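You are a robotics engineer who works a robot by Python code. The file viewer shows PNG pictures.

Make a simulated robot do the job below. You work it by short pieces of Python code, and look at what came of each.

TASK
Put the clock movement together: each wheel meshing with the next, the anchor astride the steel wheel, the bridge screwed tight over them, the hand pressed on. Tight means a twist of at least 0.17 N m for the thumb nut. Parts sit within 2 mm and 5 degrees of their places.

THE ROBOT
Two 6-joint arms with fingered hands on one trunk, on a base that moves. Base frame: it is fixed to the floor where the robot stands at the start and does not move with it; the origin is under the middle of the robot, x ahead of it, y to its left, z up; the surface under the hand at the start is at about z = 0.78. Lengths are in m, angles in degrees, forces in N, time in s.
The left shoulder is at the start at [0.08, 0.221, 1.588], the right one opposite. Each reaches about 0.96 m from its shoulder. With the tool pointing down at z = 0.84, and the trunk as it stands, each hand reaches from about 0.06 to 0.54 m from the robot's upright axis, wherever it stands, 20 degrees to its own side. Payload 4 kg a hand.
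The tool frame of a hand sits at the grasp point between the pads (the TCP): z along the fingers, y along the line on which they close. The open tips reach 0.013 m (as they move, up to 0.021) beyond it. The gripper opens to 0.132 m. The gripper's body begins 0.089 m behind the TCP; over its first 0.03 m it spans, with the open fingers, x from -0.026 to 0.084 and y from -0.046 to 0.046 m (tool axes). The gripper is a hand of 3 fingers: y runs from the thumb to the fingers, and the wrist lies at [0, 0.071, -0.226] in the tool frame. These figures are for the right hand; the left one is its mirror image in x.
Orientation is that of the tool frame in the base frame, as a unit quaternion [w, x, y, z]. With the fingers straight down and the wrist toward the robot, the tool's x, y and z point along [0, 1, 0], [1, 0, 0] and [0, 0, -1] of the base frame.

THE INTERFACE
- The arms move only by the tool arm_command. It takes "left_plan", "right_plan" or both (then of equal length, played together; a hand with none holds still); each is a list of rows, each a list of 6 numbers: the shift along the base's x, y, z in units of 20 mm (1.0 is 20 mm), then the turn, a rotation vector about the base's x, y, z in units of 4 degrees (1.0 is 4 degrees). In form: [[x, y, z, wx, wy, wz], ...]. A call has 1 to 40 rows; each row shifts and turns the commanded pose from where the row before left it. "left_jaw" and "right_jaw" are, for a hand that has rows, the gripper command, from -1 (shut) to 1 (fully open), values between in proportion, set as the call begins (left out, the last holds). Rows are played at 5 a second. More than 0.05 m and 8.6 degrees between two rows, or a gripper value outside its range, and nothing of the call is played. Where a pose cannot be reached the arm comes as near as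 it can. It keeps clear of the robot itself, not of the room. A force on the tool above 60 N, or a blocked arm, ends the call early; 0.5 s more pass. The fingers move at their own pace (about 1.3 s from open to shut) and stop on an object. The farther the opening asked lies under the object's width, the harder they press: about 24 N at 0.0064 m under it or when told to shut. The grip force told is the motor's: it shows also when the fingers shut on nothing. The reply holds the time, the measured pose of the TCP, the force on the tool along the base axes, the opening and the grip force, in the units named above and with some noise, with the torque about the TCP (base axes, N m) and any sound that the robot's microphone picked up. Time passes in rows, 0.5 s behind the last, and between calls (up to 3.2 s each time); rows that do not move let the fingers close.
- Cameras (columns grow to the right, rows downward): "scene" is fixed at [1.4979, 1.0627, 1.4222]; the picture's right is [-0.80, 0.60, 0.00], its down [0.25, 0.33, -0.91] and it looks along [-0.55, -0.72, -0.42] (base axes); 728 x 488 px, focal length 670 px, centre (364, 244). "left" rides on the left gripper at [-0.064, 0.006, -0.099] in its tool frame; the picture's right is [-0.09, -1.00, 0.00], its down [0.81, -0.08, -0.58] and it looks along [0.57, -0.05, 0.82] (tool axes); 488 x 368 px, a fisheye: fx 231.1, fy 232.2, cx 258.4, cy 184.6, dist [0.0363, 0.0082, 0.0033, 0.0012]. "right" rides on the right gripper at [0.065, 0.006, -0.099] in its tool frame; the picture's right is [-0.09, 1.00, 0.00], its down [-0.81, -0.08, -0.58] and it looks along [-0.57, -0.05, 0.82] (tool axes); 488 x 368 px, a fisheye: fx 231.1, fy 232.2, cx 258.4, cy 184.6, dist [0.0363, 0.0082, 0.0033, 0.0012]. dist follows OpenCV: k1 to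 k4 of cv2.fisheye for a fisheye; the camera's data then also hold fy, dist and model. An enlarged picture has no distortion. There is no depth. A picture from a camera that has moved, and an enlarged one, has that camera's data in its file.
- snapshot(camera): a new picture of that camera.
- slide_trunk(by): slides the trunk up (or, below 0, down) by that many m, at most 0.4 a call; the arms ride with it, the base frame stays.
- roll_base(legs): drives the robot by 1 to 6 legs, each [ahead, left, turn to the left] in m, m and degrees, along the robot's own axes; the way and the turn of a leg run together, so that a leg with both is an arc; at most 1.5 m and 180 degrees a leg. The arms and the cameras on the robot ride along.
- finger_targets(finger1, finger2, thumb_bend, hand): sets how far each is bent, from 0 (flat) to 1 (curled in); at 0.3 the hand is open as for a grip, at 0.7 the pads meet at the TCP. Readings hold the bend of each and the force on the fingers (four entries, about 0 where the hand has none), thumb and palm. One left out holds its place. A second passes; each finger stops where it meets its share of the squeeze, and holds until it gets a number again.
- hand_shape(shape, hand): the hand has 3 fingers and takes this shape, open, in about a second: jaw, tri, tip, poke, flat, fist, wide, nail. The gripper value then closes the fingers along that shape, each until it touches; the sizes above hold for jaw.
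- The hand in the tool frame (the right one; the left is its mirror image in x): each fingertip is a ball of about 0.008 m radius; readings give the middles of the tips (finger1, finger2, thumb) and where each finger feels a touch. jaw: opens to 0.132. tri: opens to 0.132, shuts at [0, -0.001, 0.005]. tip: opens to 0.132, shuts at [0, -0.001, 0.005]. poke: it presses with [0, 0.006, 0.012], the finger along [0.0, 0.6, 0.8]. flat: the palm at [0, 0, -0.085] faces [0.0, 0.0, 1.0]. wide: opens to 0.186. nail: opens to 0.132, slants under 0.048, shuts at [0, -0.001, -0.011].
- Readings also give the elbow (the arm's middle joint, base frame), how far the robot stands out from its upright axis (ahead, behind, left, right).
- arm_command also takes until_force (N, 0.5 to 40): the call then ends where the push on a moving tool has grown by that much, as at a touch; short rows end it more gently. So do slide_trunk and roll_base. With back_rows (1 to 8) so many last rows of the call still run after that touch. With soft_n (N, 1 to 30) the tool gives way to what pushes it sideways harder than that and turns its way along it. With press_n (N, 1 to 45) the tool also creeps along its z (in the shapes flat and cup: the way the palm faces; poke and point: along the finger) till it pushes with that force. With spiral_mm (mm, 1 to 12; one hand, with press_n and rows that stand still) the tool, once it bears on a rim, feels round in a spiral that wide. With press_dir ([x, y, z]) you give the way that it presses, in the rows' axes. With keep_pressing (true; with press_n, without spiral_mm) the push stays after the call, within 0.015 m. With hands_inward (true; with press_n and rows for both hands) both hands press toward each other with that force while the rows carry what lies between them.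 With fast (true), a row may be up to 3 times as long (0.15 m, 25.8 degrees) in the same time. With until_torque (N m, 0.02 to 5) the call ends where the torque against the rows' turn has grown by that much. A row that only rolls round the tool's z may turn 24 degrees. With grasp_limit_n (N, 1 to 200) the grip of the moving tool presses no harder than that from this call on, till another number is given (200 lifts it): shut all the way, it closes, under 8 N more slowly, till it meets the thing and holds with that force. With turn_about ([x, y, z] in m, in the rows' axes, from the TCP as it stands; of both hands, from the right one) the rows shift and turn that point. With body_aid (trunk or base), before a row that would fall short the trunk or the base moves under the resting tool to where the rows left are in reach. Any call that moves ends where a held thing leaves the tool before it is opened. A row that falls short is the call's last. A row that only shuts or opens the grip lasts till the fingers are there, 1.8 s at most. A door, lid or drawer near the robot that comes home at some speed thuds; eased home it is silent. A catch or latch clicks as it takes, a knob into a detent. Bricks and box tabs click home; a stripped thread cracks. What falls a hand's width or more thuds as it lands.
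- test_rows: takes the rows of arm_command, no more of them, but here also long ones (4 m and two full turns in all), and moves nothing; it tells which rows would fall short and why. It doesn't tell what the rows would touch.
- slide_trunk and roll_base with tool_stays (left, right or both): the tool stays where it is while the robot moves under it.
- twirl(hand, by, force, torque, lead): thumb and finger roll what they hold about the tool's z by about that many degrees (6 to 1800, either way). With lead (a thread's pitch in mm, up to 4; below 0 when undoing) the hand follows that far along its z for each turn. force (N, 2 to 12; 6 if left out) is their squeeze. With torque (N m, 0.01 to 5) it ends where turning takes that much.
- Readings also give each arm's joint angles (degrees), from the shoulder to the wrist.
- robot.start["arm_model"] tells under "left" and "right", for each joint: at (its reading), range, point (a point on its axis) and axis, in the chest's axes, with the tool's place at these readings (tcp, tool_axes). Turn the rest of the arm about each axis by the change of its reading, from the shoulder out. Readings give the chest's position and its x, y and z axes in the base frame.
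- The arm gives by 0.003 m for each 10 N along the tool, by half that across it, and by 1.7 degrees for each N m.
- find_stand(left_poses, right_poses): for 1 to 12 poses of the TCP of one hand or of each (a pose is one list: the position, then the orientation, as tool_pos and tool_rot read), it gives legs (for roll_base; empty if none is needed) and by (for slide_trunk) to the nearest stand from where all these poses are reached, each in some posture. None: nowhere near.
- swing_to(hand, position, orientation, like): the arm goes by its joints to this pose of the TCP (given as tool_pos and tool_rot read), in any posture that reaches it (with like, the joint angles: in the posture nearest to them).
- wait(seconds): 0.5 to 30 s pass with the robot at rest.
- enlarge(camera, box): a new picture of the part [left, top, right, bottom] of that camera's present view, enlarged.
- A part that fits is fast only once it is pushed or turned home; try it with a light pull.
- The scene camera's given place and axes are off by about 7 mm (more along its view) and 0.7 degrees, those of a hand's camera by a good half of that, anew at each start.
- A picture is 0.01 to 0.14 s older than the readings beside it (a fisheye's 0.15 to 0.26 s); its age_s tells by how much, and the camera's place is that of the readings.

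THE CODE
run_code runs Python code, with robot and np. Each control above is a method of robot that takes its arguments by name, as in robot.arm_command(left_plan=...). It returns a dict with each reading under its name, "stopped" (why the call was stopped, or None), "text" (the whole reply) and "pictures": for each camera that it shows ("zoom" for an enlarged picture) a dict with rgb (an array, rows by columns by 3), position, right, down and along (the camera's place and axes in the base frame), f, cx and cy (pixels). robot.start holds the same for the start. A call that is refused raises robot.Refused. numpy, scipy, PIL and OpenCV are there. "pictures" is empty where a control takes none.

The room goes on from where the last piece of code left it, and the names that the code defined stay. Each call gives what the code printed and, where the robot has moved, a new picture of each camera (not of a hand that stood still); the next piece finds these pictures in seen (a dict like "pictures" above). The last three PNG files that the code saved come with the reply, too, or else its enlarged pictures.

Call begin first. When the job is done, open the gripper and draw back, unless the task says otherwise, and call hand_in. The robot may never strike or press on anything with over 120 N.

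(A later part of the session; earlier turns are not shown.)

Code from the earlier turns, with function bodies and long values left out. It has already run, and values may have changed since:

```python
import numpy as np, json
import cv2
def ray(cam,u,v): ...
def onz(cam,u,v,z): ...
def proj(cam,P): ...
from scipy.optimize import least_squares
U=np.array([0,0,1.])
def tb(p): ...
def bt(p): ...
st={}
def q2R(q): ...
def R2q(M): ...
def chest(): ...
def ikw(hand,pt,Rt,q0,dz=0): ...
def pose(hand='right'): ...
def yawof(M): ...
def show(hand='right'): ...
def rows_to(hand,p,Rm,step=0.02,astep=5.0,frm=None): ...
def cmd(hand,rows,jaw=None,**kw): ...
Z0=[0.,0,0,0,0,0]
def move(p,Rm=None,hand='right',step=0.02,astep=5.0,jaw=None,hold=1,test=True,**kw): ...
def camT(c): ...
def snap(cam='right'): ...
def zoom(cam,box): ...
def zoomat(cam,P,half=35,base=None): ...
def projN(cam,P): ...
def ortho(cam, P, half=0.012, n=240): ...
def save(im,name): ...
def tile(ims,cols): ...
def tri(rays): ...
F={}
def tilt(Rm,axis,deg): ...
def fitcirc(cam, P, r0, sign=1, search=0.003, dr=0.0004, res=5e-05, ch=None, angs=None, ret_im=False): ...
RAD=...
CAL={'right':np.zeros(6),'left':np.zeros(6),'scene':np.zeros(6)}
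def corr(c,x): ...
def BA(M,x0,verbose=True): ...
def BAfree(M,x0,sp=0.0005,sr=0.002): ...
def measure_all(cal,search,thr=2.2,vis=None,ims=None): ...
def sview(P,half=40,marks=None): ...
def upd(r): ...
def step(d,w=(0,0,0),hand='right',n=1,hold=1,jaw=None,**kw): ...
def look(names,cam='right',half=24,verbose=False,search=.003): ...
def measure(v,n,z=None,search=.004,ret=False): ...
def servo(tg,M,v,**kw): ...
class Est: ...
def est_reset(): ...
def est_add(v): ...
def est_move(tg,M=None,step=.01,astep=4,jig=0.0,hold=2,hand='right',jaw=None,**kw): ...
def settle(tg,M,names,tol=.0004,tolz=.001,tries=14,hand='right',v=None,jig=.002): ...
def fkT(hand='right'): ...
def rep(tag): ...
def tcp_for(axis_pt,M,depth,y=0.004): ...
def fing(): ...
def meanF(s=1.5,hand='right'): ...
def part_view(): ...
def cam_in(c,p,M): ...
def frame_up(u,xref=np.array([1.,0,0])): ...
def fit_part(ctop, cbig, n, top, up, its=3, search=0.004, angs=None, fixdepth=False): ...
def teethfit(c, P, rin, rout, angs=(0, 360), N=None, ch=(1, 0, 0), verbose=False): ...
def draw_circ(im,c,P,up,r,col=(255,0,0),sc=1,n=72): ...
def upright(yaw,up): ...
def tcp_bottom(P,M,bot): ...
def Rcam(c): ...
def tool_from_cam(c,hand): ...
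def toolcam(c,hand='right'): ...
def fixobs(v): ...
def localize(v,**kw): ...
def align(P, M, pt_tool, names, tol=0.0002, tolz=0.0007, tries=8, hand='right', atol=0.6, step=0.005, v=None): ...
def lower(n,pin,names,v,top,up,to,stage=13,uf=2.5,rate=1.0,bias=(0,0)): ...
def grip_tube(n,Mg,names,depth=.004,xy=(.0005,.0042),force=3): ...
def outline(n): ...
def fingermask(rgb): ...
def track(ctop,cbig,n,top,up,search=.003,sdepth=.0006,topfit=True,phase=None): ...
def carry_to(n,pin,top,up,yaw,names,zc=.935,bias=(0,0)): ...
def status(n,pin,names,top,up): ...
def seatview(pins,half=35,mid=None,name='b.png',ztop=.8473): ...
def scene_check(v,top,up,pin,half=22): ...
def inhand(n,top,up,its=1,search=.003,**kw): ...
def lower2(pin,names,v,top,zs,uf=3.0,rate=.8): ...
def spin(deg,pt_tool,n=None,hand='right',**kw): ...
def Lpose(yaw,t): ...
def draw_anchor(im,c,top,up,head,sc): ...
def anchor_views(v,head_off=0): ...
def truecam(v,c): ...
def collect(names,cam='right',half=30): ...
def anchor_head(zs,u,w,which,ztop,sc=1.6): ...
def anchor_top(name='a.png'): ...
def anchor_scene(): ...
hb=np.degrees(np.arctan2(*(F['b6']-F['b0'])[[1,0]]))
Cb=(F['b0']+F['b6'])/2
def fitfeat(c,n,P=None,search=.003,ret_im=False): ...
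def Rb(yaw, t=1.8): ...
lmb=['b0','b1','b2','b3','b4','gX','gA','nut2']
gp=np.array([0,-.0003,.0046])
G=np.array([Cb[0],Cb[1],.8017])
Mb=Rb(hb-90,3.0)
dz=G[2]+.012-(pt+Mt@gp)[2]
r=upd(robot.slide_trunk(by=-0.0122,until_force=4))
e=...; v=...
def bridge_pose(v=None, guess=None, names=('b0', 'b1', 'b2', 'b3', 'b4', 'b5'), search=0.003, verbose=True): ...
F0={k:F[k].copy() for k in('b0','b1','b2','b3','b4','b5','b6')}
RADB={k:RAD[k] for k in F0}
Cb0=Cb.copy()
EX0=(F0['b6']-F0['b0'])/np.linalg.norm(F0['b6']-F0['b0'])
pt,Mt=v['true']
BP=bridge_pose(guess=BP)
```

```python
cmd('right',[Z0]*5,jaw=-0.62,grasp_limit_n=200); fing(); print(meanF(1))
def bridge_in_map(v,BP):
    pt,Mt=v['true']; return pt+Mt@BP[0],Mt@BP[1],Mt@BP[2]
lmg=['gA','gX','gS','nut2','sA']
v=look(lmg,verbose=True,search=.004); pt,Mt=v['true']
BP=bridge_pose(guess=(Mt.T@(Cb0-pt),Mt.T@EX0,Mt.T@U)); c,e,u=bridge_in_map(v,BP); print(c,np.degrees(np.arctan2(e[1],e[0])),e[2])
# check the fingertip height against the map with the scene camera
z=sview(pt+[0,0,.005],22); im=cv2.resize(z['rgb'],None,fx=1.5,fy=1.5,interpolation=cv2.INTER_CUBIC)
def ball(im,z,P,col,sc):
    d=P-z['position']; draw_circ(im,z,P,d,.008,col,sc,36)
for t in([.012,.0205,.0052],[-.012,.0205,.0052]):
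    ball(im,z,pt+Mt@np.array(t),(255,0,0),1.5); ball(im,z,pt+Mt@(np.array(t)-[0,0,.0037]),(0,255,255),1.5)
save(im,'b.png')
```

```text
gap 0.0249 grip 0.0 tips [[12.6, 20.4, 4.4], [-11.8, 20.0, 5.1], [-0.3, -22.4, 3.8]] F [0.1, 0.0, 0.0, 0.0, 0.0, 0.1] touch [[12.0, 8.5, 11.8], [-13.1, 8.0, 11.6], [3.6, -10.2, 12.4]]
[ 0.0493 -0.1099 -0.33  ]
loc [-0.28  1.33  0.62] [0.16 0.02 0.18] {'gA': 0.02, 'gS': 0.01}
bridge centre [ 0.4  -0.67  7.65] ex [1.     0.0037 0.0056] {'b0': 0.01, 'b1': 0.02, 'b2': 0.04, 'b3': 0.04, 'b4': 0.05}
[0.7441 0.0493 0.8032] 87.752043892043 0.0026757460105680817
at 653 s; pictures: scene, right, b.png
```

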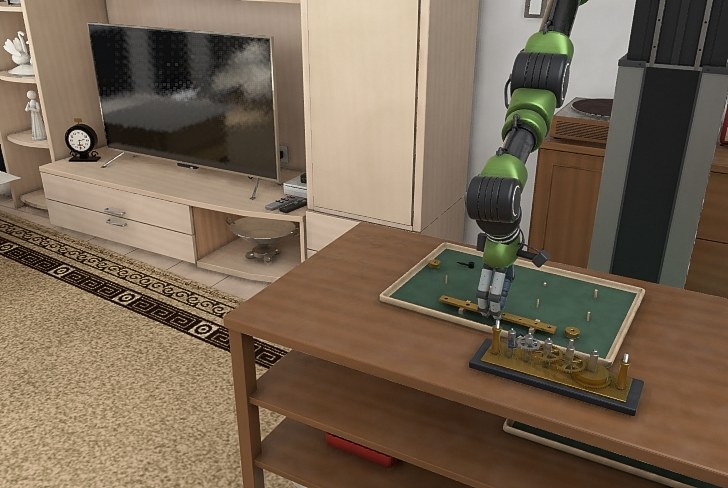

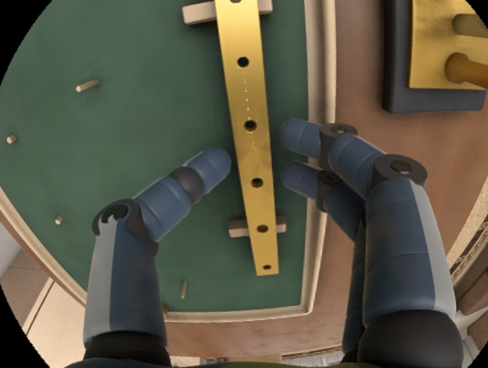

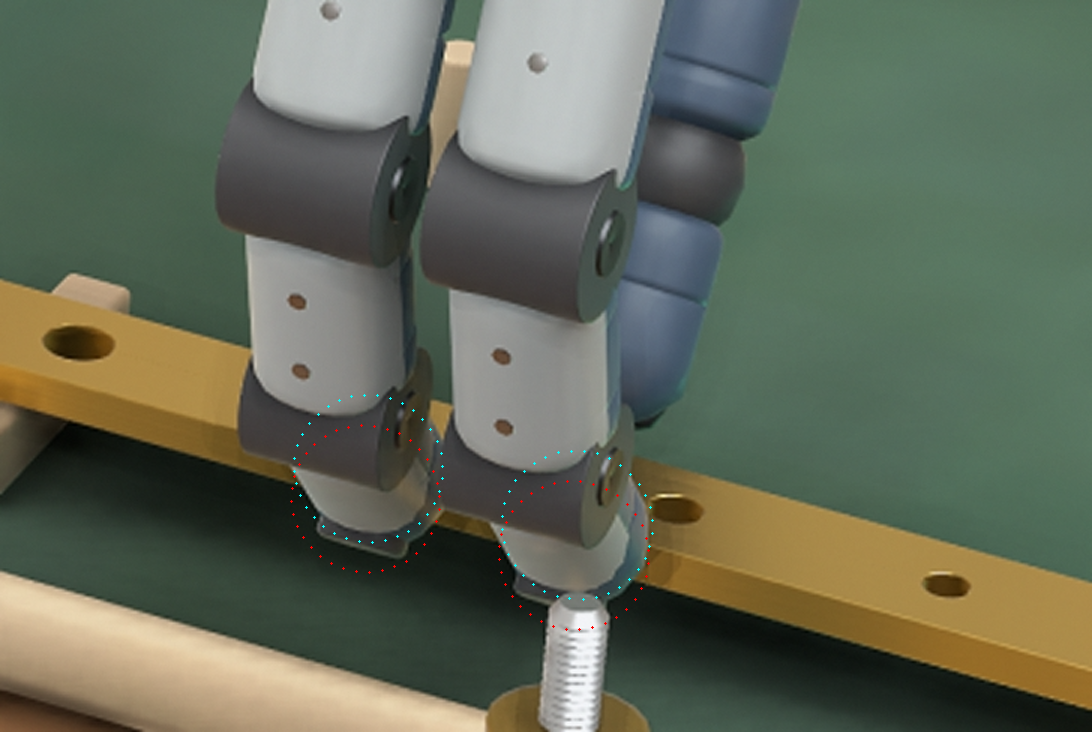

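```python
gp=np.array([0,-.0003,.0009]); lmb=['b0','b1','b2','b3','b4','gA','gS']
for i in range(3):
    v=look(lmb); pt,Mt=v['true']; e=(pt+Mt@gp-G)*1e3; print(e)
    if abs(e[2]+.3)<.5: break
    r=upd(robot.slide_trunk(by=float(-e[2]/1e3-.0003),until_force=4)); print(r['stopped'],meanF(1))
cmd('right',[Z0]*10,jaw=-1,grasp_limit_n=6); fing()
cmd('right',[Z0]*6,jaw=-1,grasp_limit_n=12); fing(); print(meanF(1))
BP=bridge_pose(guess=(Mt.T@(Cb0-pt),Mt.T@EX0,Mt.T@U))
upd(robot.slide_trunk(by=0.005)); print(meanF(1.5)); fing()
BP=bridge_pose(guess=BP)
save(zoom('right',[180,80,340,240])['rgb'],'a.png'); save(sview(G,55)['rgb'],'b.png')
```

```text
[-0.0308 -0.3499  9.1001]
None [ 0.0475 -0.0652 -0.23  ]
[ 0.6318  0.0148 -0.441 ]
gap 0.015 grip 5.7 tips [[11.6, 14.6, 5.3], [-12.4, 14.5, 4.5], [0.3, -15.5, 4.3]] F [2.9, 2.9, 0.1, 0.0, 5.9, 0.1] touch [[12.2, 9.4, 5.1], [-12.1, 8.9, 6.1], [0.6, -8.7, 4.0]]
gap 0.0143 grip 12.4 tips [[12.6, 14.1, 4.9], [-12.1, 14.1, 4.6], [0.3, -15.5, 4.3]] F [5.8, 5.7, 0.0, 0.1, 11.5, 0.0] touch [[11.9, 8.5, 5.1], [-12.2, 9.2, 5.4], [0.8, -9.1, 3.8]]
[ 0.0798 -0.0907  0.15  ]
bridge centre [-0.01  0.26 -1.95] ex [1.     0.0015 0.0061] {'b0': 0.01, 'b1': 0.06, 'b2': 0.04, 'b3': 0.04, 'b4': 0.03}
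[ 0.0644 -0.1495 -1.58  ]
gap 0.0143 grip 12.1 tips [[12.6, 14.1, 4.9], [-12.1, 14.1, 4.6], [0.3, -15.5, 4.3]] F [5.8, 5.8, 0.0, 0.0, 11.5, 0.0] touch [[12.6, 8.7, 4.9], [-12.1, 9.5, 4.8], [0.1, -9.0, 4.0]]
bridge centre [ 0.08  0.3  -2.08] ex [1.     0.0022 0.0067] {'b0': 0.01, 'b1': 0.04, 'b2': 0.06, 'b3': 0.06, 'b4': 0.07}
at 663 s; pictures: scene, right, left, a.png, b.png
```

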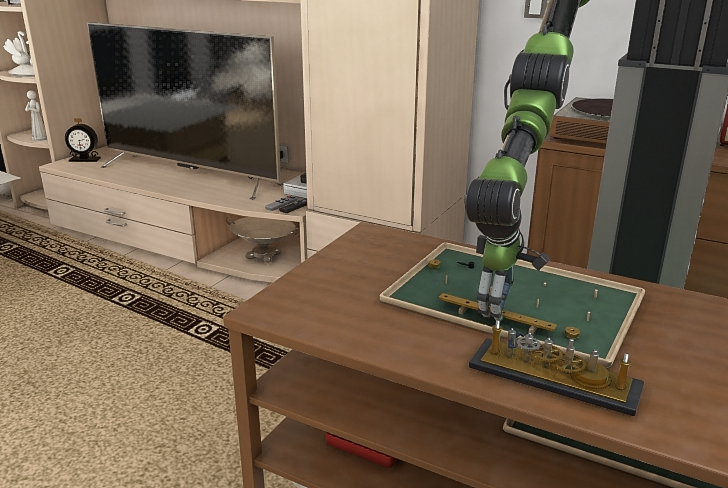

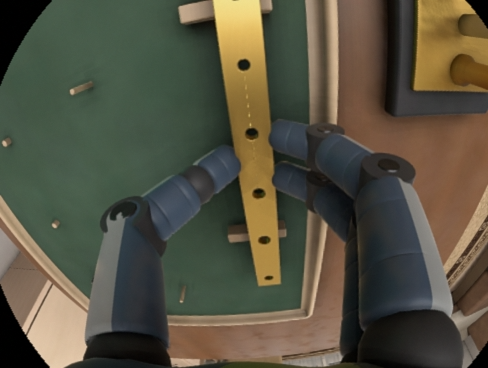

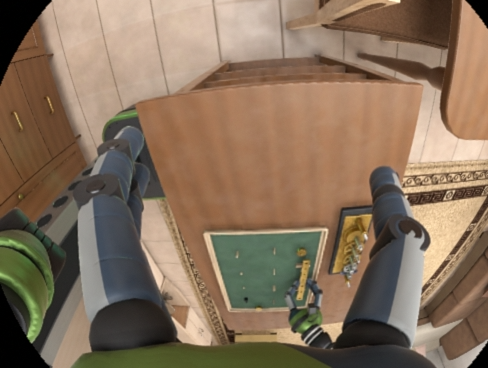

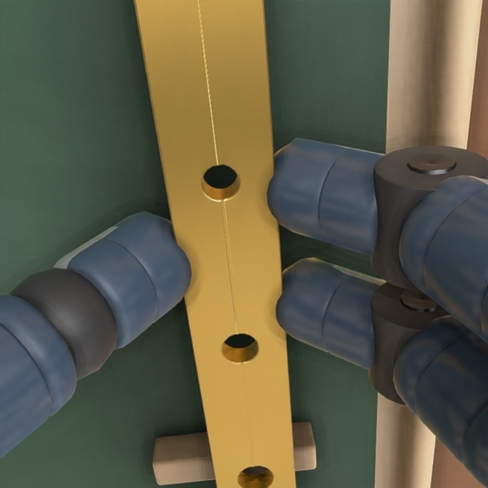

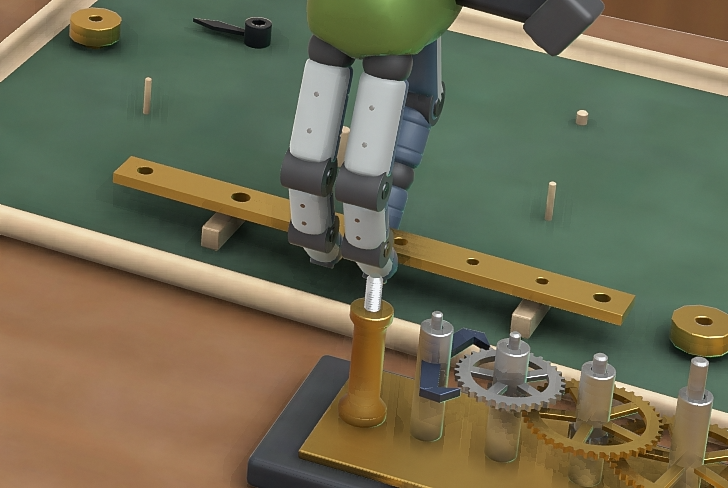

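```python
upd(robot.slide_trunk(by=0.03)); upd(robot.slide_trunk(by=0.09)); show(); fing()
rows=[[0,0,0,0,0,90/30/4]]*30; t=robot.test_rows(right_plan=rows)['text']; print(t[:200]); assert 'every row' in t
cmd('right',rows+[Z0]); show(); fing()
rows=[[0,0,0,0,0,85/28/4]]*28; t=robot.test_rows(right_plan=rows)['text']; print(t[:200]); assert 'every row' in t
cmd('right',rows+[Z0]); show(); fing(); print(st['right_joint angles'],st['chest position'])
BP=bridge_pose(guess=BP)
```

```text
right t 666.2 pos [0.7455 0.0483 0.9254] yaw -2.19 z [ 0.05    0.0028 -0.9987] F [-0.4 -0.1 -1. ] M [ 0.04 -0.03 -0.02] gap 0.0143 grip 11.5 stop None
gap 0.0143 grip 11.5 tips [[12.6, 14.1, 4.9], [-12.1, 14.1, 4.6], [0.3, -15.5, 4.3]] F [5.8, 5.7, 0.0, 0.0, 11.5, 0.1] touch [[11.8, 9.0, 5.5], [-12.1, 9.5, 5.3], [0.4, -9.3, 4.4]]
every row is in reach
right fingertips at the last pose, as now bent (base frame): [[0.644, 0.359, 0.923], [0.666, 0.368, 0.922], [0.666, 0.335, 0.922]]
right t 673.5 pos [0.7458 0.0478 0.9264] yaw 88.05 z [-0.0052  0.0484 -0.9988] F [-0.4 -0.6 -0.8] M [-0.02  0.01  0.02] gap 0.0143 grip 11.9 stop None
gap 0.0143 grip 11.9 tips [[12.6, 14.1, 4.9], [-12.1, 14.1, 4.6], [0.3, -15.5, 4.3]] F [6.1, 5.3, 0.0, 0.1, 11.5, 0.0] touch [[11.2, 8.0, 4.5], [-11.8, 9.0, 5.7], [0.4, -9.3, 4.6]]
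every row is in reach
right fingertips at the last pose, as now bent (base frame): [[0.65, 0.334, 0.923], [0.643, 0.357, 0.922], [0.675, 0.355, 0.922]]
right t 679.7 pos [0.7464 0.0489 0.9272] yaw 173.13 z [-0.0511  0.001  -0.9987] F [-0.9  0.1 -1.6] M [-0.03 -0.01 -0.03] gap 0.0143 grip 11.9 stop None
gap 0.0143 grip 11.9 tips [[12.6, 14.1, 4.9], [-12.1, 14.1, 4.6], [0.3, -15.5, 4.3]] F [5.9, 5.3, 0.0, 0.1, 11.1, 0.0] touch [[10.0, 7.0, 4.8], [-11.7, 8.7, 4.7], [0.0, -10.2, 3.7]]
[-7.2, 19.3, 0.0, 73.4, -10.6, -56.9, -162.8] [0.0126, 0.2395, 1.5211]
bridge centre [ 0.09  0.04 -2.03] ex [ 1.     -0.0056 -0.0045] {'b0': 0.02, 'b1': 0.03, 'b2': 0.01, 'b3': 0.04, 'b4': 0.02}
at 680 s; pictures: scene, right, left, 2497_zoom.png, 2498_zoom.png, 2499_zoom.png
```

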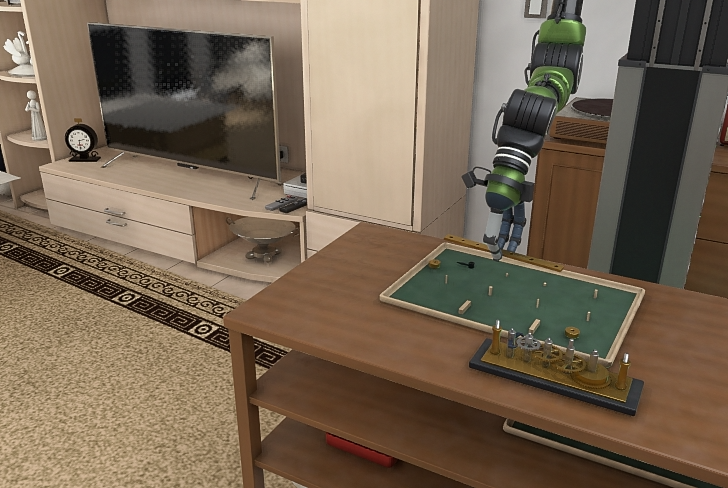

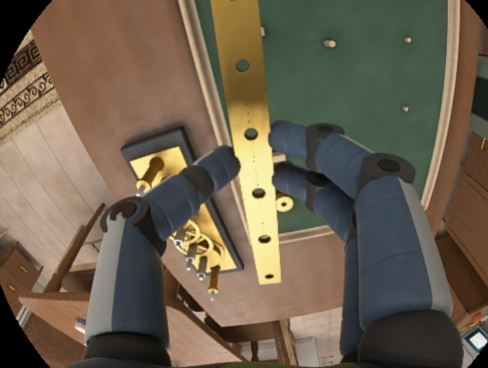

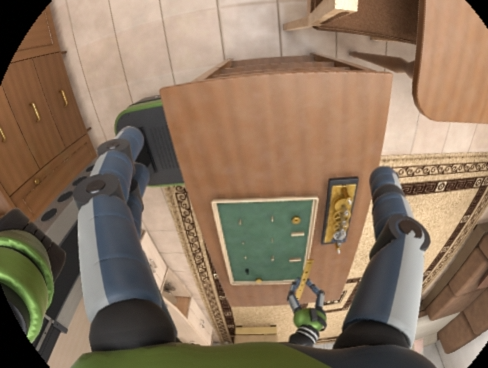

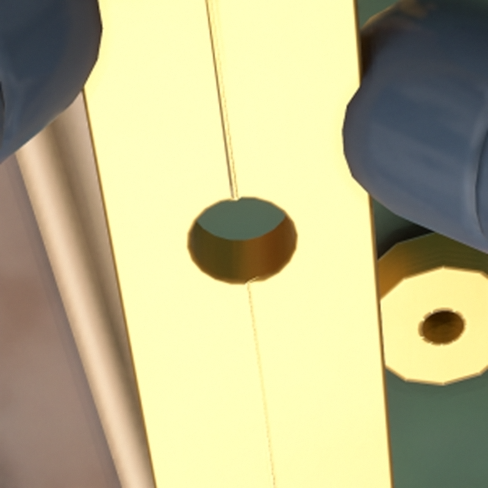

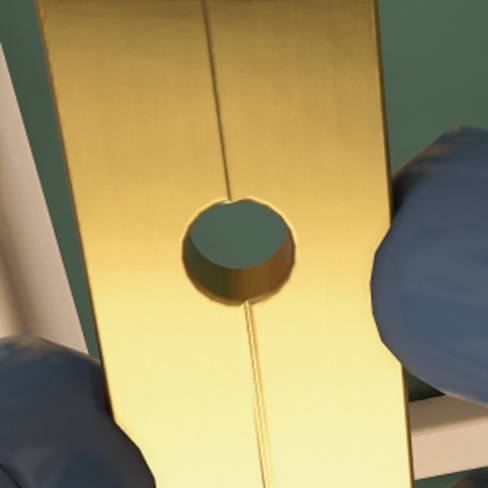

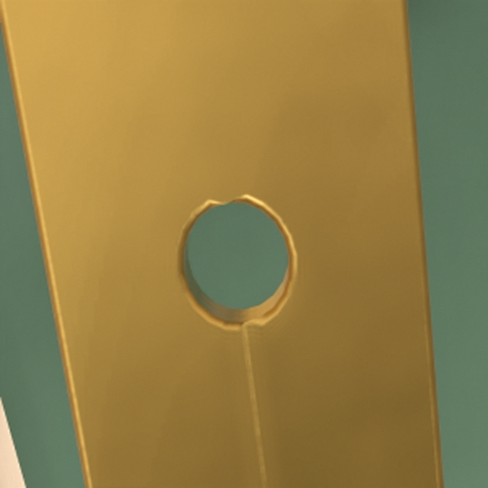

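```python
r=upd(robot.slide_trunk(by=-0.21,tool_stays='right')); print(r['stopped']); show(); show('left'); fing()
for k in list(F0): RAD.pop(k,None)
EXp=(F['sA']-F['sB']); EXp[2]=0; EXp/=np.linalg.norm(EXp); Cp=(F['sA']+F['sB'])/2
def Mbridge(BP):
    c,e,u=BP; Bt=np.stack([e,np.cross(u,e),u],1); Bw=np.stack([EXp,np.cross(U,EXp),U],1); return Bw@Bt.T
Mw=Mbridge(BP); print(yawof(Mw),Mw[:,2])
move(np.r_[Cp[:2],.925]-Mw@BP[0],Mw,step=.01,astep=2)
move(np.r_[Cp[:2],.880]-Mw@BP[0],Mw,step=.005,hold=2); show(); fing()
BP=bridge_pose(guess=BP)
lmg=['nut1','gA','gT','gC','gX']
v=look(lmg,verbose=True); c,e,u=bridge_in_map(v,BP); print((c-Cp)*1e3,np.degrees(np.cross(EXp,e)))
move([.85,.40,.925],Lpose(155,15),hand='left',hold=2); show('left')
save(zoomat('left',F['sB'],35)['rgb'],'a.png'); save(sview(Cp,62)['rgb'],'b.png')
```

```text
None
right t 683.3 pos [0.746  0.0478 0.928 ] yaw 173.13 z [-0.0511  0.001  -0.9987] F [ 0.3  0.3 -0.7] M [-0.   -0.03  0.01] gap 0.0143 grip 12.5 stop None
left t 683.3 pos [0.6596 0.5998 0.9722] yaw 169.93 z [-0.0018 -0.0009 -1.    ] F [ 0.6 -0.6 -0.5] M [0.01 0.02 0.01] gap 0.1321 grip 0.1 stop None
gap 0.0143 grip 12.5 tips [[12.6, 14.1, 4.9], [-12.1, 14.1, 4.6], [0.3, -15.5, 4.3]] F [5.9, 5.3, 0.0, 0.1, 11.1, 0.0] touch [[11.2, 7.5, 4.4], [-12.4, 9.1, 4.8], [-0.7, -10.3, 4.2]]
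179.91145205814766 [-0.0554  0.0043 -0.9985]
right t 690.1 pos [0.8655 0.189  0.8766] yaw 179.74 z [-0.0597  0.0115 -0.9982] F [ 0.1  0.2 -1.1] M [-0.01 -0.01  0.  ] gap 0.0143 grip 12.1 stop None
gap 0.0143 grip 12.1 tips [[12.6, 14.1, 4.9], [-12.1, 14.1, 4.6], [0.3, -15.5, 4.3]] F [5.8, 5.3, 0.0, 0.0, 11.2, 0.0] touch [[11.1, 8.9, 5.1], [-11.9, 7.9, 4.6], [0.0, -9.4, 3.6]]
bridge centre [ 0.08 -0.06 -1.77] ex [ 1.     -0.0077 -0.0063] {'b0': 0.02, 'b1': 0.03, 'b2': 0.01, 'b3': 0.04, 'b4': 0.02}
loc [-0.12  0.63  0.73] [-0.03 -0.07  0.06] {'nut1': 0.04, 'gA': 0.02, 'gT': 0.03}
[-0.3011 -0.5939 16.7857] [0.1768 0.0007 0.0061]
left t 693.5 pos [0.8498 0.3972 0.9253] yaw 155.15 z [-0.1078 -0.2329 -0.9665] F [-0.2 -0.1 -0.7] M [-0.01  0.02  0.  ] gap 0.1321 grip 0.0 stop None
at 694 s; pictures: scene, right, left, a.png, b.png
```

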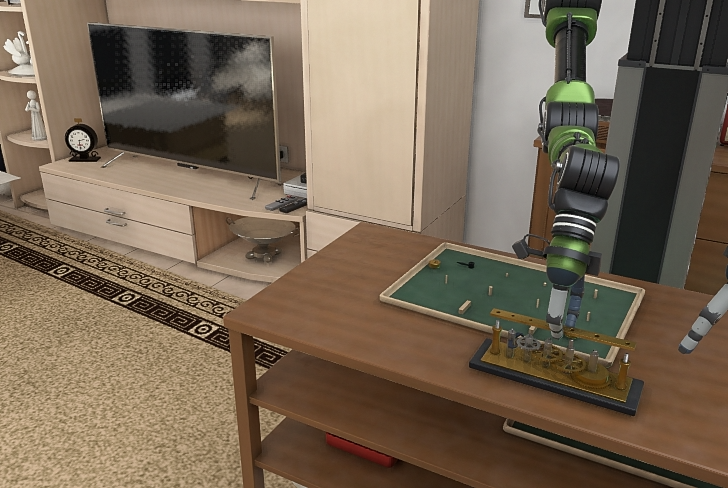

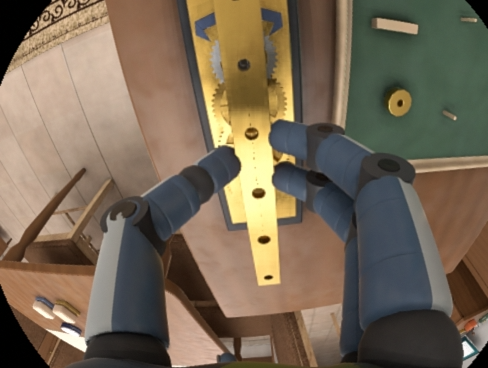

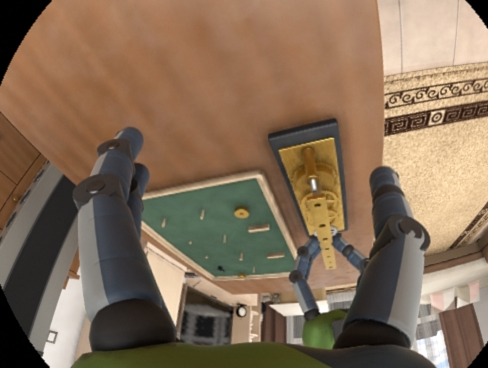

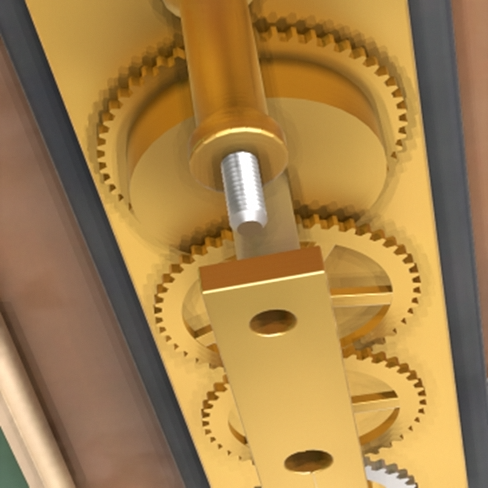

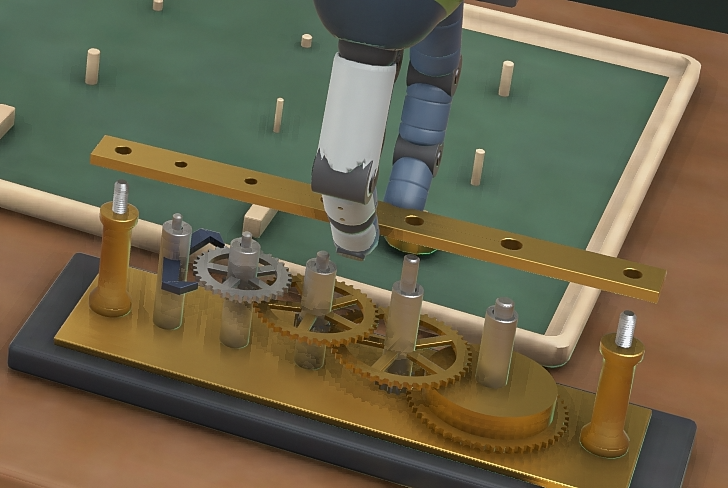

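```python
def bridge_err(v,BP):
    c,e,u=bridge_in_map(v,BP); a=c+e*.0996; b=c-e*.0996
    print('  end A',((a-F['sA'])*1e3).round(2),'end B',((b-F['sB'])*1e3).round(2),'top z %.4f'%c[2]); return c,e
v=align(np.r_[Cp[:2],.869],v['true'][1],BP[0],lmg,tol=.00035,tolz=.0008,atol=1,v=v)
BP=bridge_pose(guess=BP); c,e=bridge_err(v,BP)
def bridge_views(c,e):
    vL=collect(['sB','nut1','gA','gT','gC','gX'],cam='left',half=20); localize(vL,sp=.002,sr=.005,search=.005)
    z=truecam(vL,zoomat('left',F['sB'],24,corr(vL['base'],CAL['left']))); im=cv2.resize(z['rgb'],None,fx=1.5,fy=1.5,interpolation=cv2.INTER_CUBIC)
    draw_circ(im,z,c-e*.0996,U,.0036,sc=1.5,n=14); draw_circ(im,z,F['sB'],U,.002,sc=1.5,n=10,col=(0,255,255)); a=im[::-1,::-1]
    z=sview(F['sA'],20); im=cv2.resize(z['rgb'],None,fx=1.5,fy=1.5,interpolation=cv2.INTER_CUBIC)
    draw_circ(im,z,c+e*.0996,U,.0036,sc=1.5,n=14); draw_circ(im,z,F['sA'],U,.002,sc=1.5,n=10,col=(0,255,255))
    save(tile([a,im[:,180:912]],2),'a.png')
bridge_views(c,e)
z=truecam(v,zoom('right',[205,20,295,110])); im=cv2.resize(z['rgb'],None,fx=1.5,fy=1.5); draw_circ(im,z,F['p2'],U,.002,sc=1.5,n=12); save(im,'b.png')
```

```text
align 0 err [-0.3  -0.59  9.84] ang [-0. -0. -0.] n 3
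 align 1 err [ 0.15  0.18 -0.09] ang [ 0.01 -0.08 -0.  ] n 3
bridge centre [ 0.51  0.25 -2.35] ex [1.     0.0041 0.0036] {'b0': 0.05, 'b1': 0.07, 'b2': 0.04, 'b3': 0.15, 'b4': 0.07}
  end A [-1.35 -0.21  6.28] end B [ 1.1  -0.29  8.62] top z 0.8695
loc [0. 0. 0.] [0. 0. 0.] {}
at 694 s; pictures: scene, right, a.png, b.png
```

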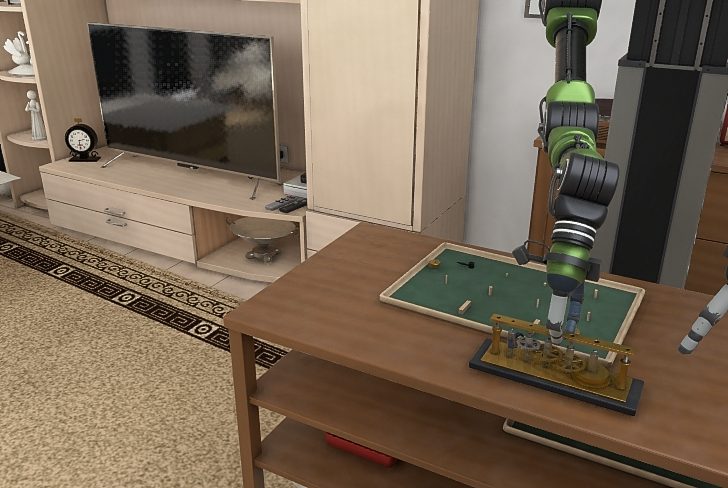

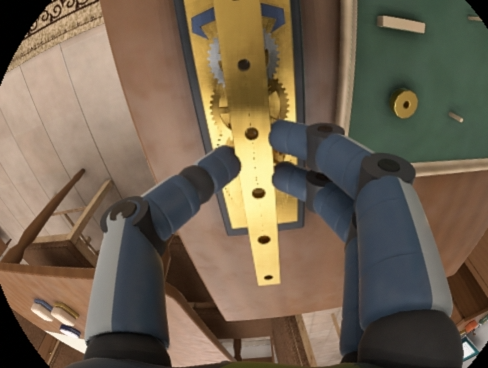

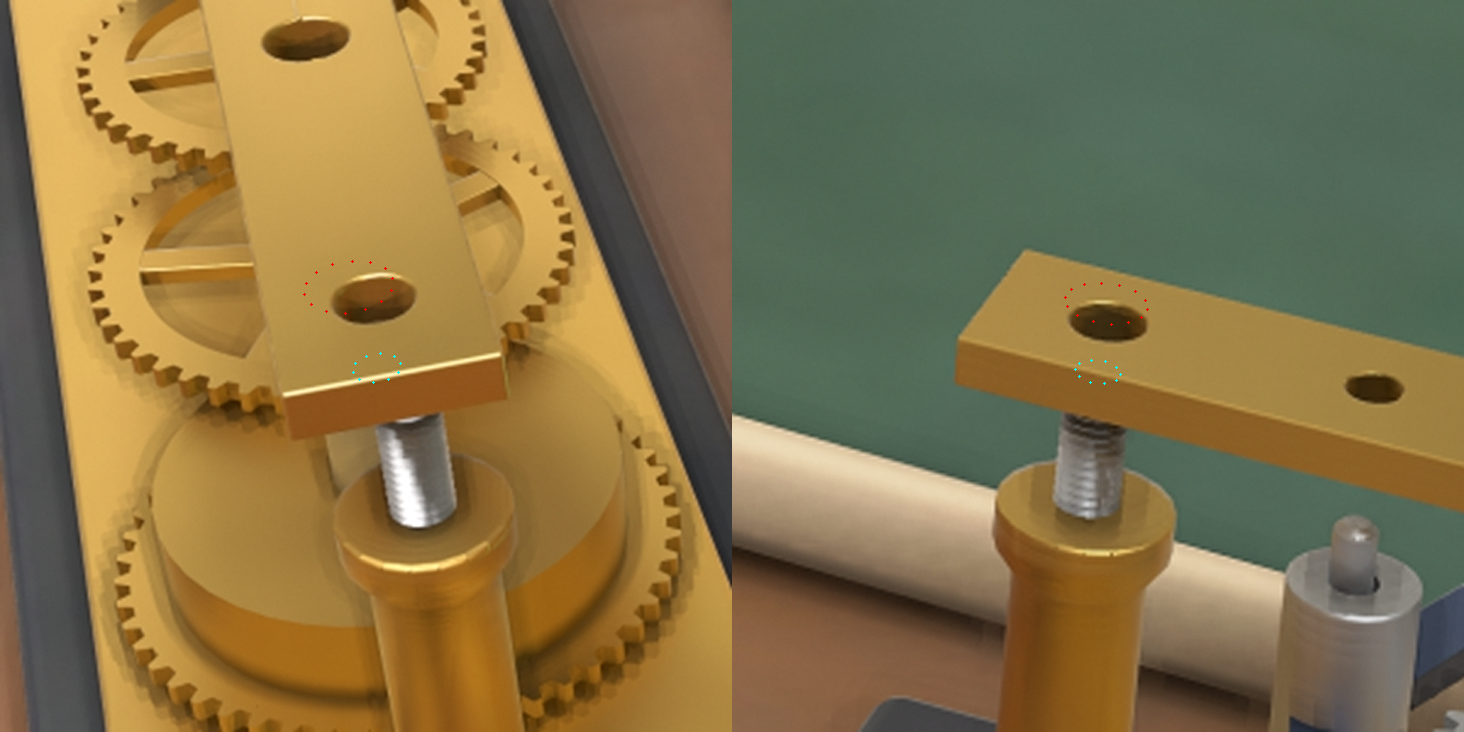

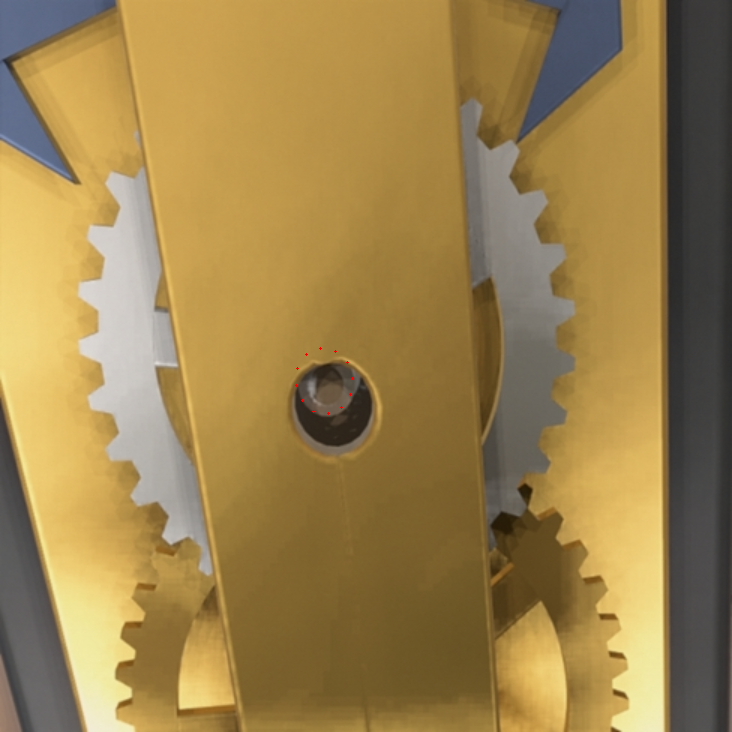

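```python
import inspect
print(BP)
show('right')
```

```text
(array([ 0.0005,  0.0003, -0.0024]), array([1.    , 0.0041, 0.0036]), array([ 0.0033,  0.0554, -0.9985]))
right t 694.4 pos [0.8662 0.1896 0.8665] yaw 179.74 z [-0.058   0.0126 -0.9982] F [ 0.3 -0.5 -1.2] M [ 0.05 -0.   -0.01] gap 0.0143 grip 12.3 stop None
at 694 s; pictures: none, as the robot has not moved
```

```python
u0=np.array([0.0033,0.0554,-0.9985]); e0=np.array([1,-0.0077,-0.0063]); e0/=np.linalg.norm(e0); u0=u0-e0*(u0@e0); u0/=np.linalg.norm(u0)
BPg=(np.array([0.08,-0.06,-1.77])*1e-3,e0,u0)
res=[]
for i in range(3):
    b=bridge_pose(guess=BPg,search=.0012); res.append(b)
v=look(lmg,verbose=True)
for b in res: bridge_err(v,b)
bridge_err(v,BPg)
s=snap('right'); save(cv2.resize(s['rgb'],None,fx=2,fy=2,interpolation=cv2.INTER_CUBIC),'b.png')
```

```text
bridge centre [ 0.58  0.27 -2.64] ex [ 1.      0.005  -0.0025] {'b1': 0.03, 'b2': 0.07, 'b3': 0.09, 'b4': 0.05}
bridge centre [ 0.59  0.27 -2.64] ex [ 1.      0.005  -0.0025] {'b1': 0.03, 'b2': 0.07, 'b3': 0.09, 'b4': 0.05}
bridge centre [ 0.59  0.27 -2.64] ex [ 1.      0.005  -0.0025] {'b1': 0.03, 'b2': 0.07, 'b3': 0.09, 'b4': 0.05}
loc [ 0.06 -0.3   0.46] [-0.15 -0.02  0.01] {'nut1': 0.02, 'gA': 0.02, 'gT': 0.03}
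  end A [-1.41 -0.3   7.18] end B [ 1.15 -0.37  8.29] top z 0.8698
  end A [-1.4  -0.3   7.18] end B [ 1.15 -0.37  8.29] top z 0.8698
  end A [-1.41 -0.3   7.18] end B [ 1.15 -0.37  8.29] top z 0.8698
  end A [0.16 0.21 6.6 ] end B [0.15 0.15 7.1 ] top z 0.8689
at 694 s; pictures: b.png
```

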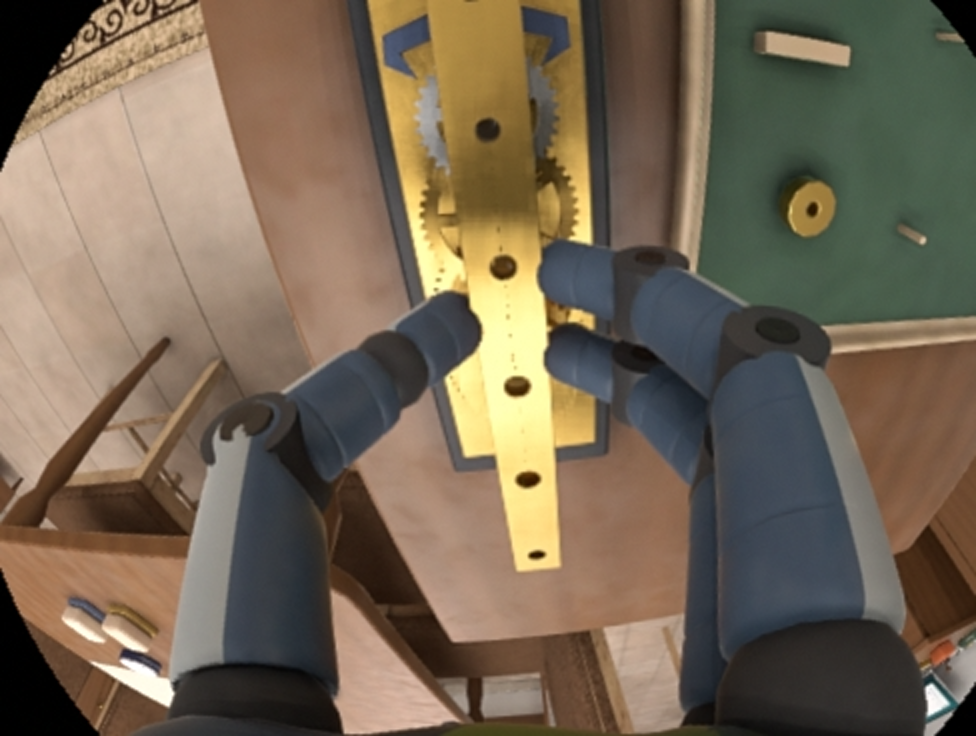

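```python
BPn=res[0]
S={k:(F0[k]-Cb0)@EX0 for k in F0}; print({k:round(S[k]*1e3,1) for k in S}, RADB)
base=toolcam(snap()); ims=[]
for k in ['b1','b2','b3','b4','b5','b6']:
    P=BPn[0]+BPn[1]*S[k]; z=zoomat('right',P,22,base)
    if z is None: continue
    c=toolcam(z); im=z['rgb'].copy()
    draw_circ(im,c,P,BPn[2],RADB[k],sc=1,n=16,col=(255,0,0))
    draw_circ(im,c,BPg[0]+BPg[1]*S[k],BPg[2],RADB[k],sc=1,n=16,col=(0,255,255))
    ims.append(im)
print([i.shape for i in ims])
save(tile(ims,3),'a.png')
```

```text
{'b0': np.float64(-99.7), 'b1': np.float64(-55.4), 'b2': np.float64(-18.5), 'b3': np.float64(15.4), 'b4': np.float64(46.3), 'b5': np.float64(75.3), 'b6': np.float64(99.7)} {'b0': 0.0036, 'b1': 0.0041, 'b2': 0.0036, 'b3': 0.0031, 'b4': 0.0026, 'b5': 0.0026, 'b6': 0.0036}
[(488, 488, 3), (488, 488, 3), (488, 488, 3), (488, 488, 3)]
at 694 s; pictures: a.png
```

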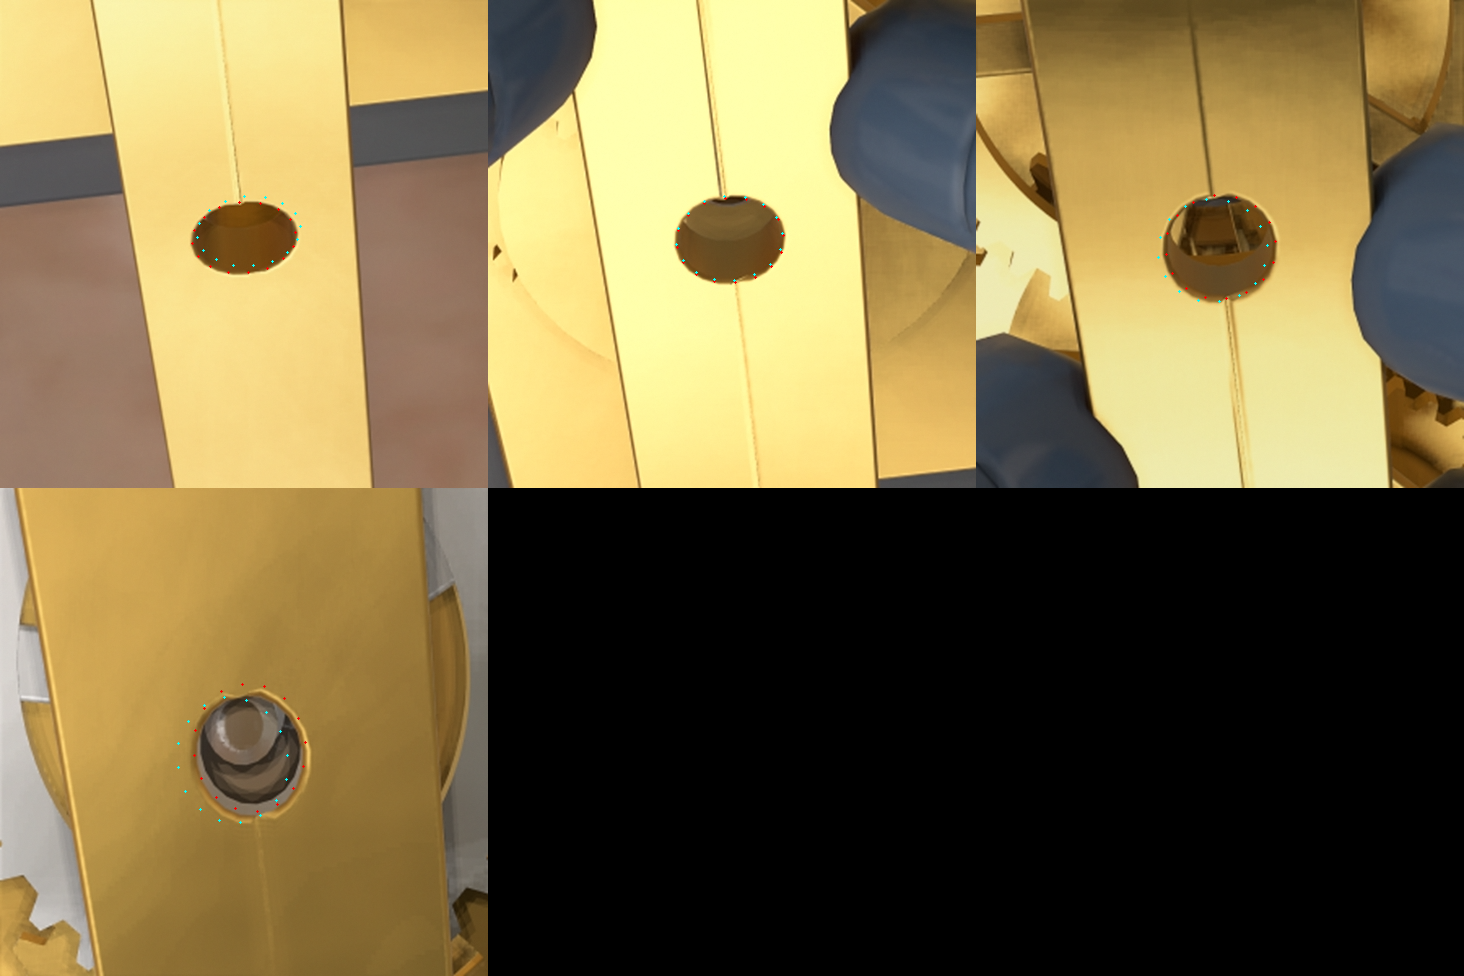

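```python
sL=snap('left'); cL=corr(sL,CAL['left'])
z=zoomat('left',F['sB'],26,cL)
save(tile([cv2.resize(sL['rgb'],None,fx=2,fy=2,interpolation=cv2.INTER_CUBIC)[:, :976], cv2.resize(z['rgb'],(736,736),interpolation=cv2.INTER_CUBIC)],2) if False else cv2.resize(sL['rgb'],None,fx=2,fy=2,interpolation=cv2.INTER_CUBIC),'a.png')
save(cv2.resize(z['rgb'],None,fx=2,fy=2,interpolation=cv2.INTER_CUBIC),'b.png')
```

```text
at 694 s; pictures: a.png, b.png
```

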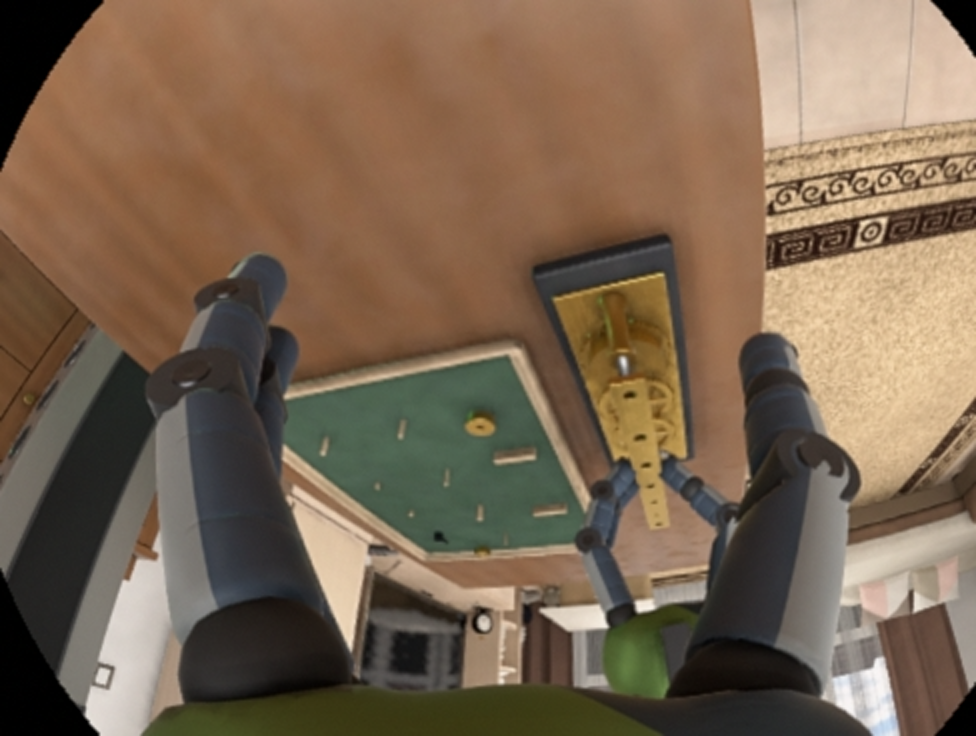

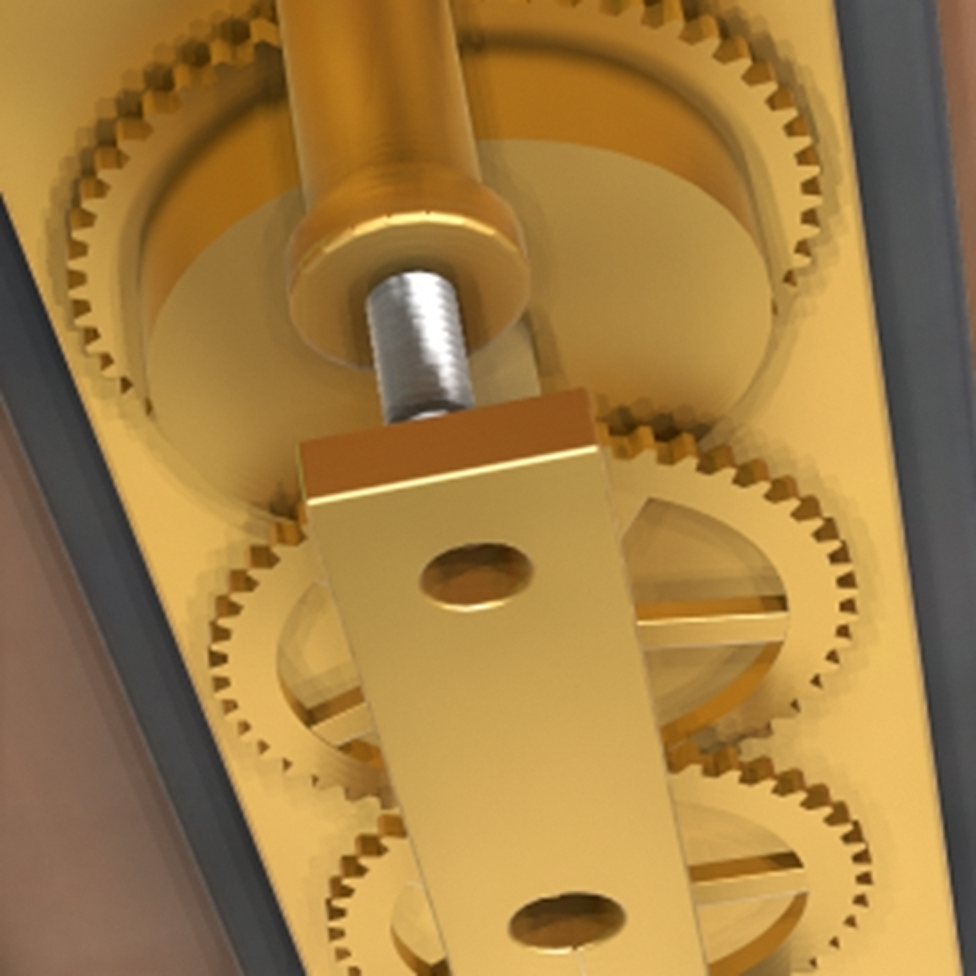

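```python
cz=corr(z,CAL['left'])
print('hole',onz(cz,476/2,576/2,0.8695),'flange',onz(cz,410/2,290/2,0.848),'studbase',onz(cz,413/2,298/2,0.848),F['sB'])
zs=sview(F['sA'],16); save(cv2.resize(zs['rgb'],None,fx=1.5,fy=1.5,interpolation=cv2.INTER_CUBIC),'a.png')
```

```text
hole [0.8651 0.2894 0.8695] flange [0.8643 0.2923 0.848 ] studbase [0.8643 0.2915 0.848 ] [0.8658 0.2891 0.8621]
at 694 s; pictures: a.png
```

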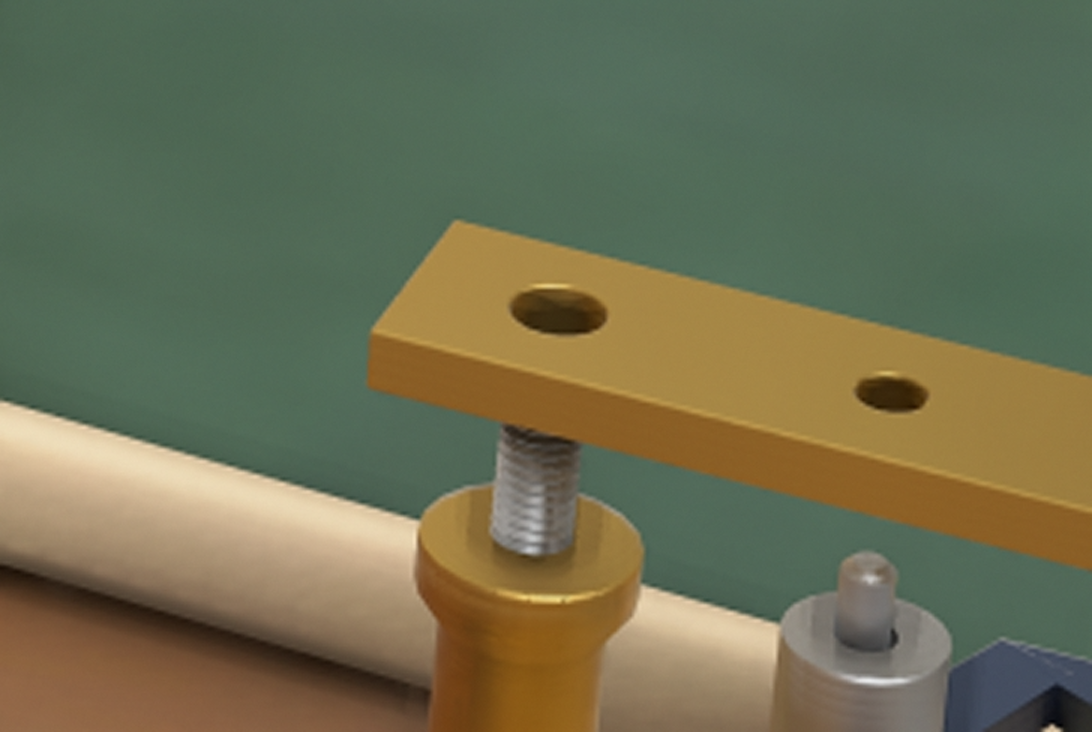

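```python
BP=BPn
def fix_bridge(ztop,v,BP,gain=1):
    pt,Mt=v['true']; M=Mbridge(BP); P=np.array([Cp[0],Cp[1],ztop])
    rows=rows_to('right',P-M@BP[0],M,.003,2,frm=(pt,Mt)); r=cmd('right',rows+[Z0]*2); return r
print(Cp,EXp,(F['sA']+F['sB'])/2)
v=look(lmg); bridge_err(v,BP)
fix_bridge(0.8695,v,BP); show('right')
BP=bridge_pose(guess=BP,search=.0015); v=look(lmg,verbose=True); c,e=bridge_err(v,BP)
def endviews():
    sL=snap('left'); cL=corr(sL,CAL['left']); z=zoomat('left',F['sB'],20,cL)
    zs=sview(F['sA'],16)
    save(tile([cv2.resize(z['rgb'][::-1,::-1],(732,732),interpolation=cv2.INTER_CUBIC),cv2.resize(zs['rgb'],None,fx=1.5,fy=1.5,interpolation=cv2.INTER_CUBIC)[:,250:982]],2),'a.png')
    return corr(z,CAL['left']),zs
zl,zs=endviews()
```

```text
[0.8662 0.1895 0.8621] [ 0.004 -1.     0.   ] [0.8662 0.1895 0.8621]
  end A [-1.41 -0.31  7.18] end B [ 1.16 -0.38  8.31] top z 0.8698
right t 695.2 pos [0.866  0.1902 0.8661] yaw -179.35 z [-0.0549 -0.0001 -0.9985] F [ 0.   0.3 -1.5] M [ 0.    0.01 -0.02] gap 0.0143 grip 12.5 stop None
bridge centre [ 0.5   0.26 -2.34] ex [1.     0.0041 0.0041] {'b0': 0.05, 'b1': 0.07, 'b2': 0.04, 'b3': 0.15, 'b4': 0.07}
loc [-0.78 -1.18 -0.51] [-0.07 -0.07 -0.05] {'nut1': 0.02, 'gA': 0.0, 'gT': 0.02}
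  end A [-0.16  0.23  6.05] end B [-1.1   0.16  6.77] top z 0.8685
at 695 s; pictures: scene, a.png
```

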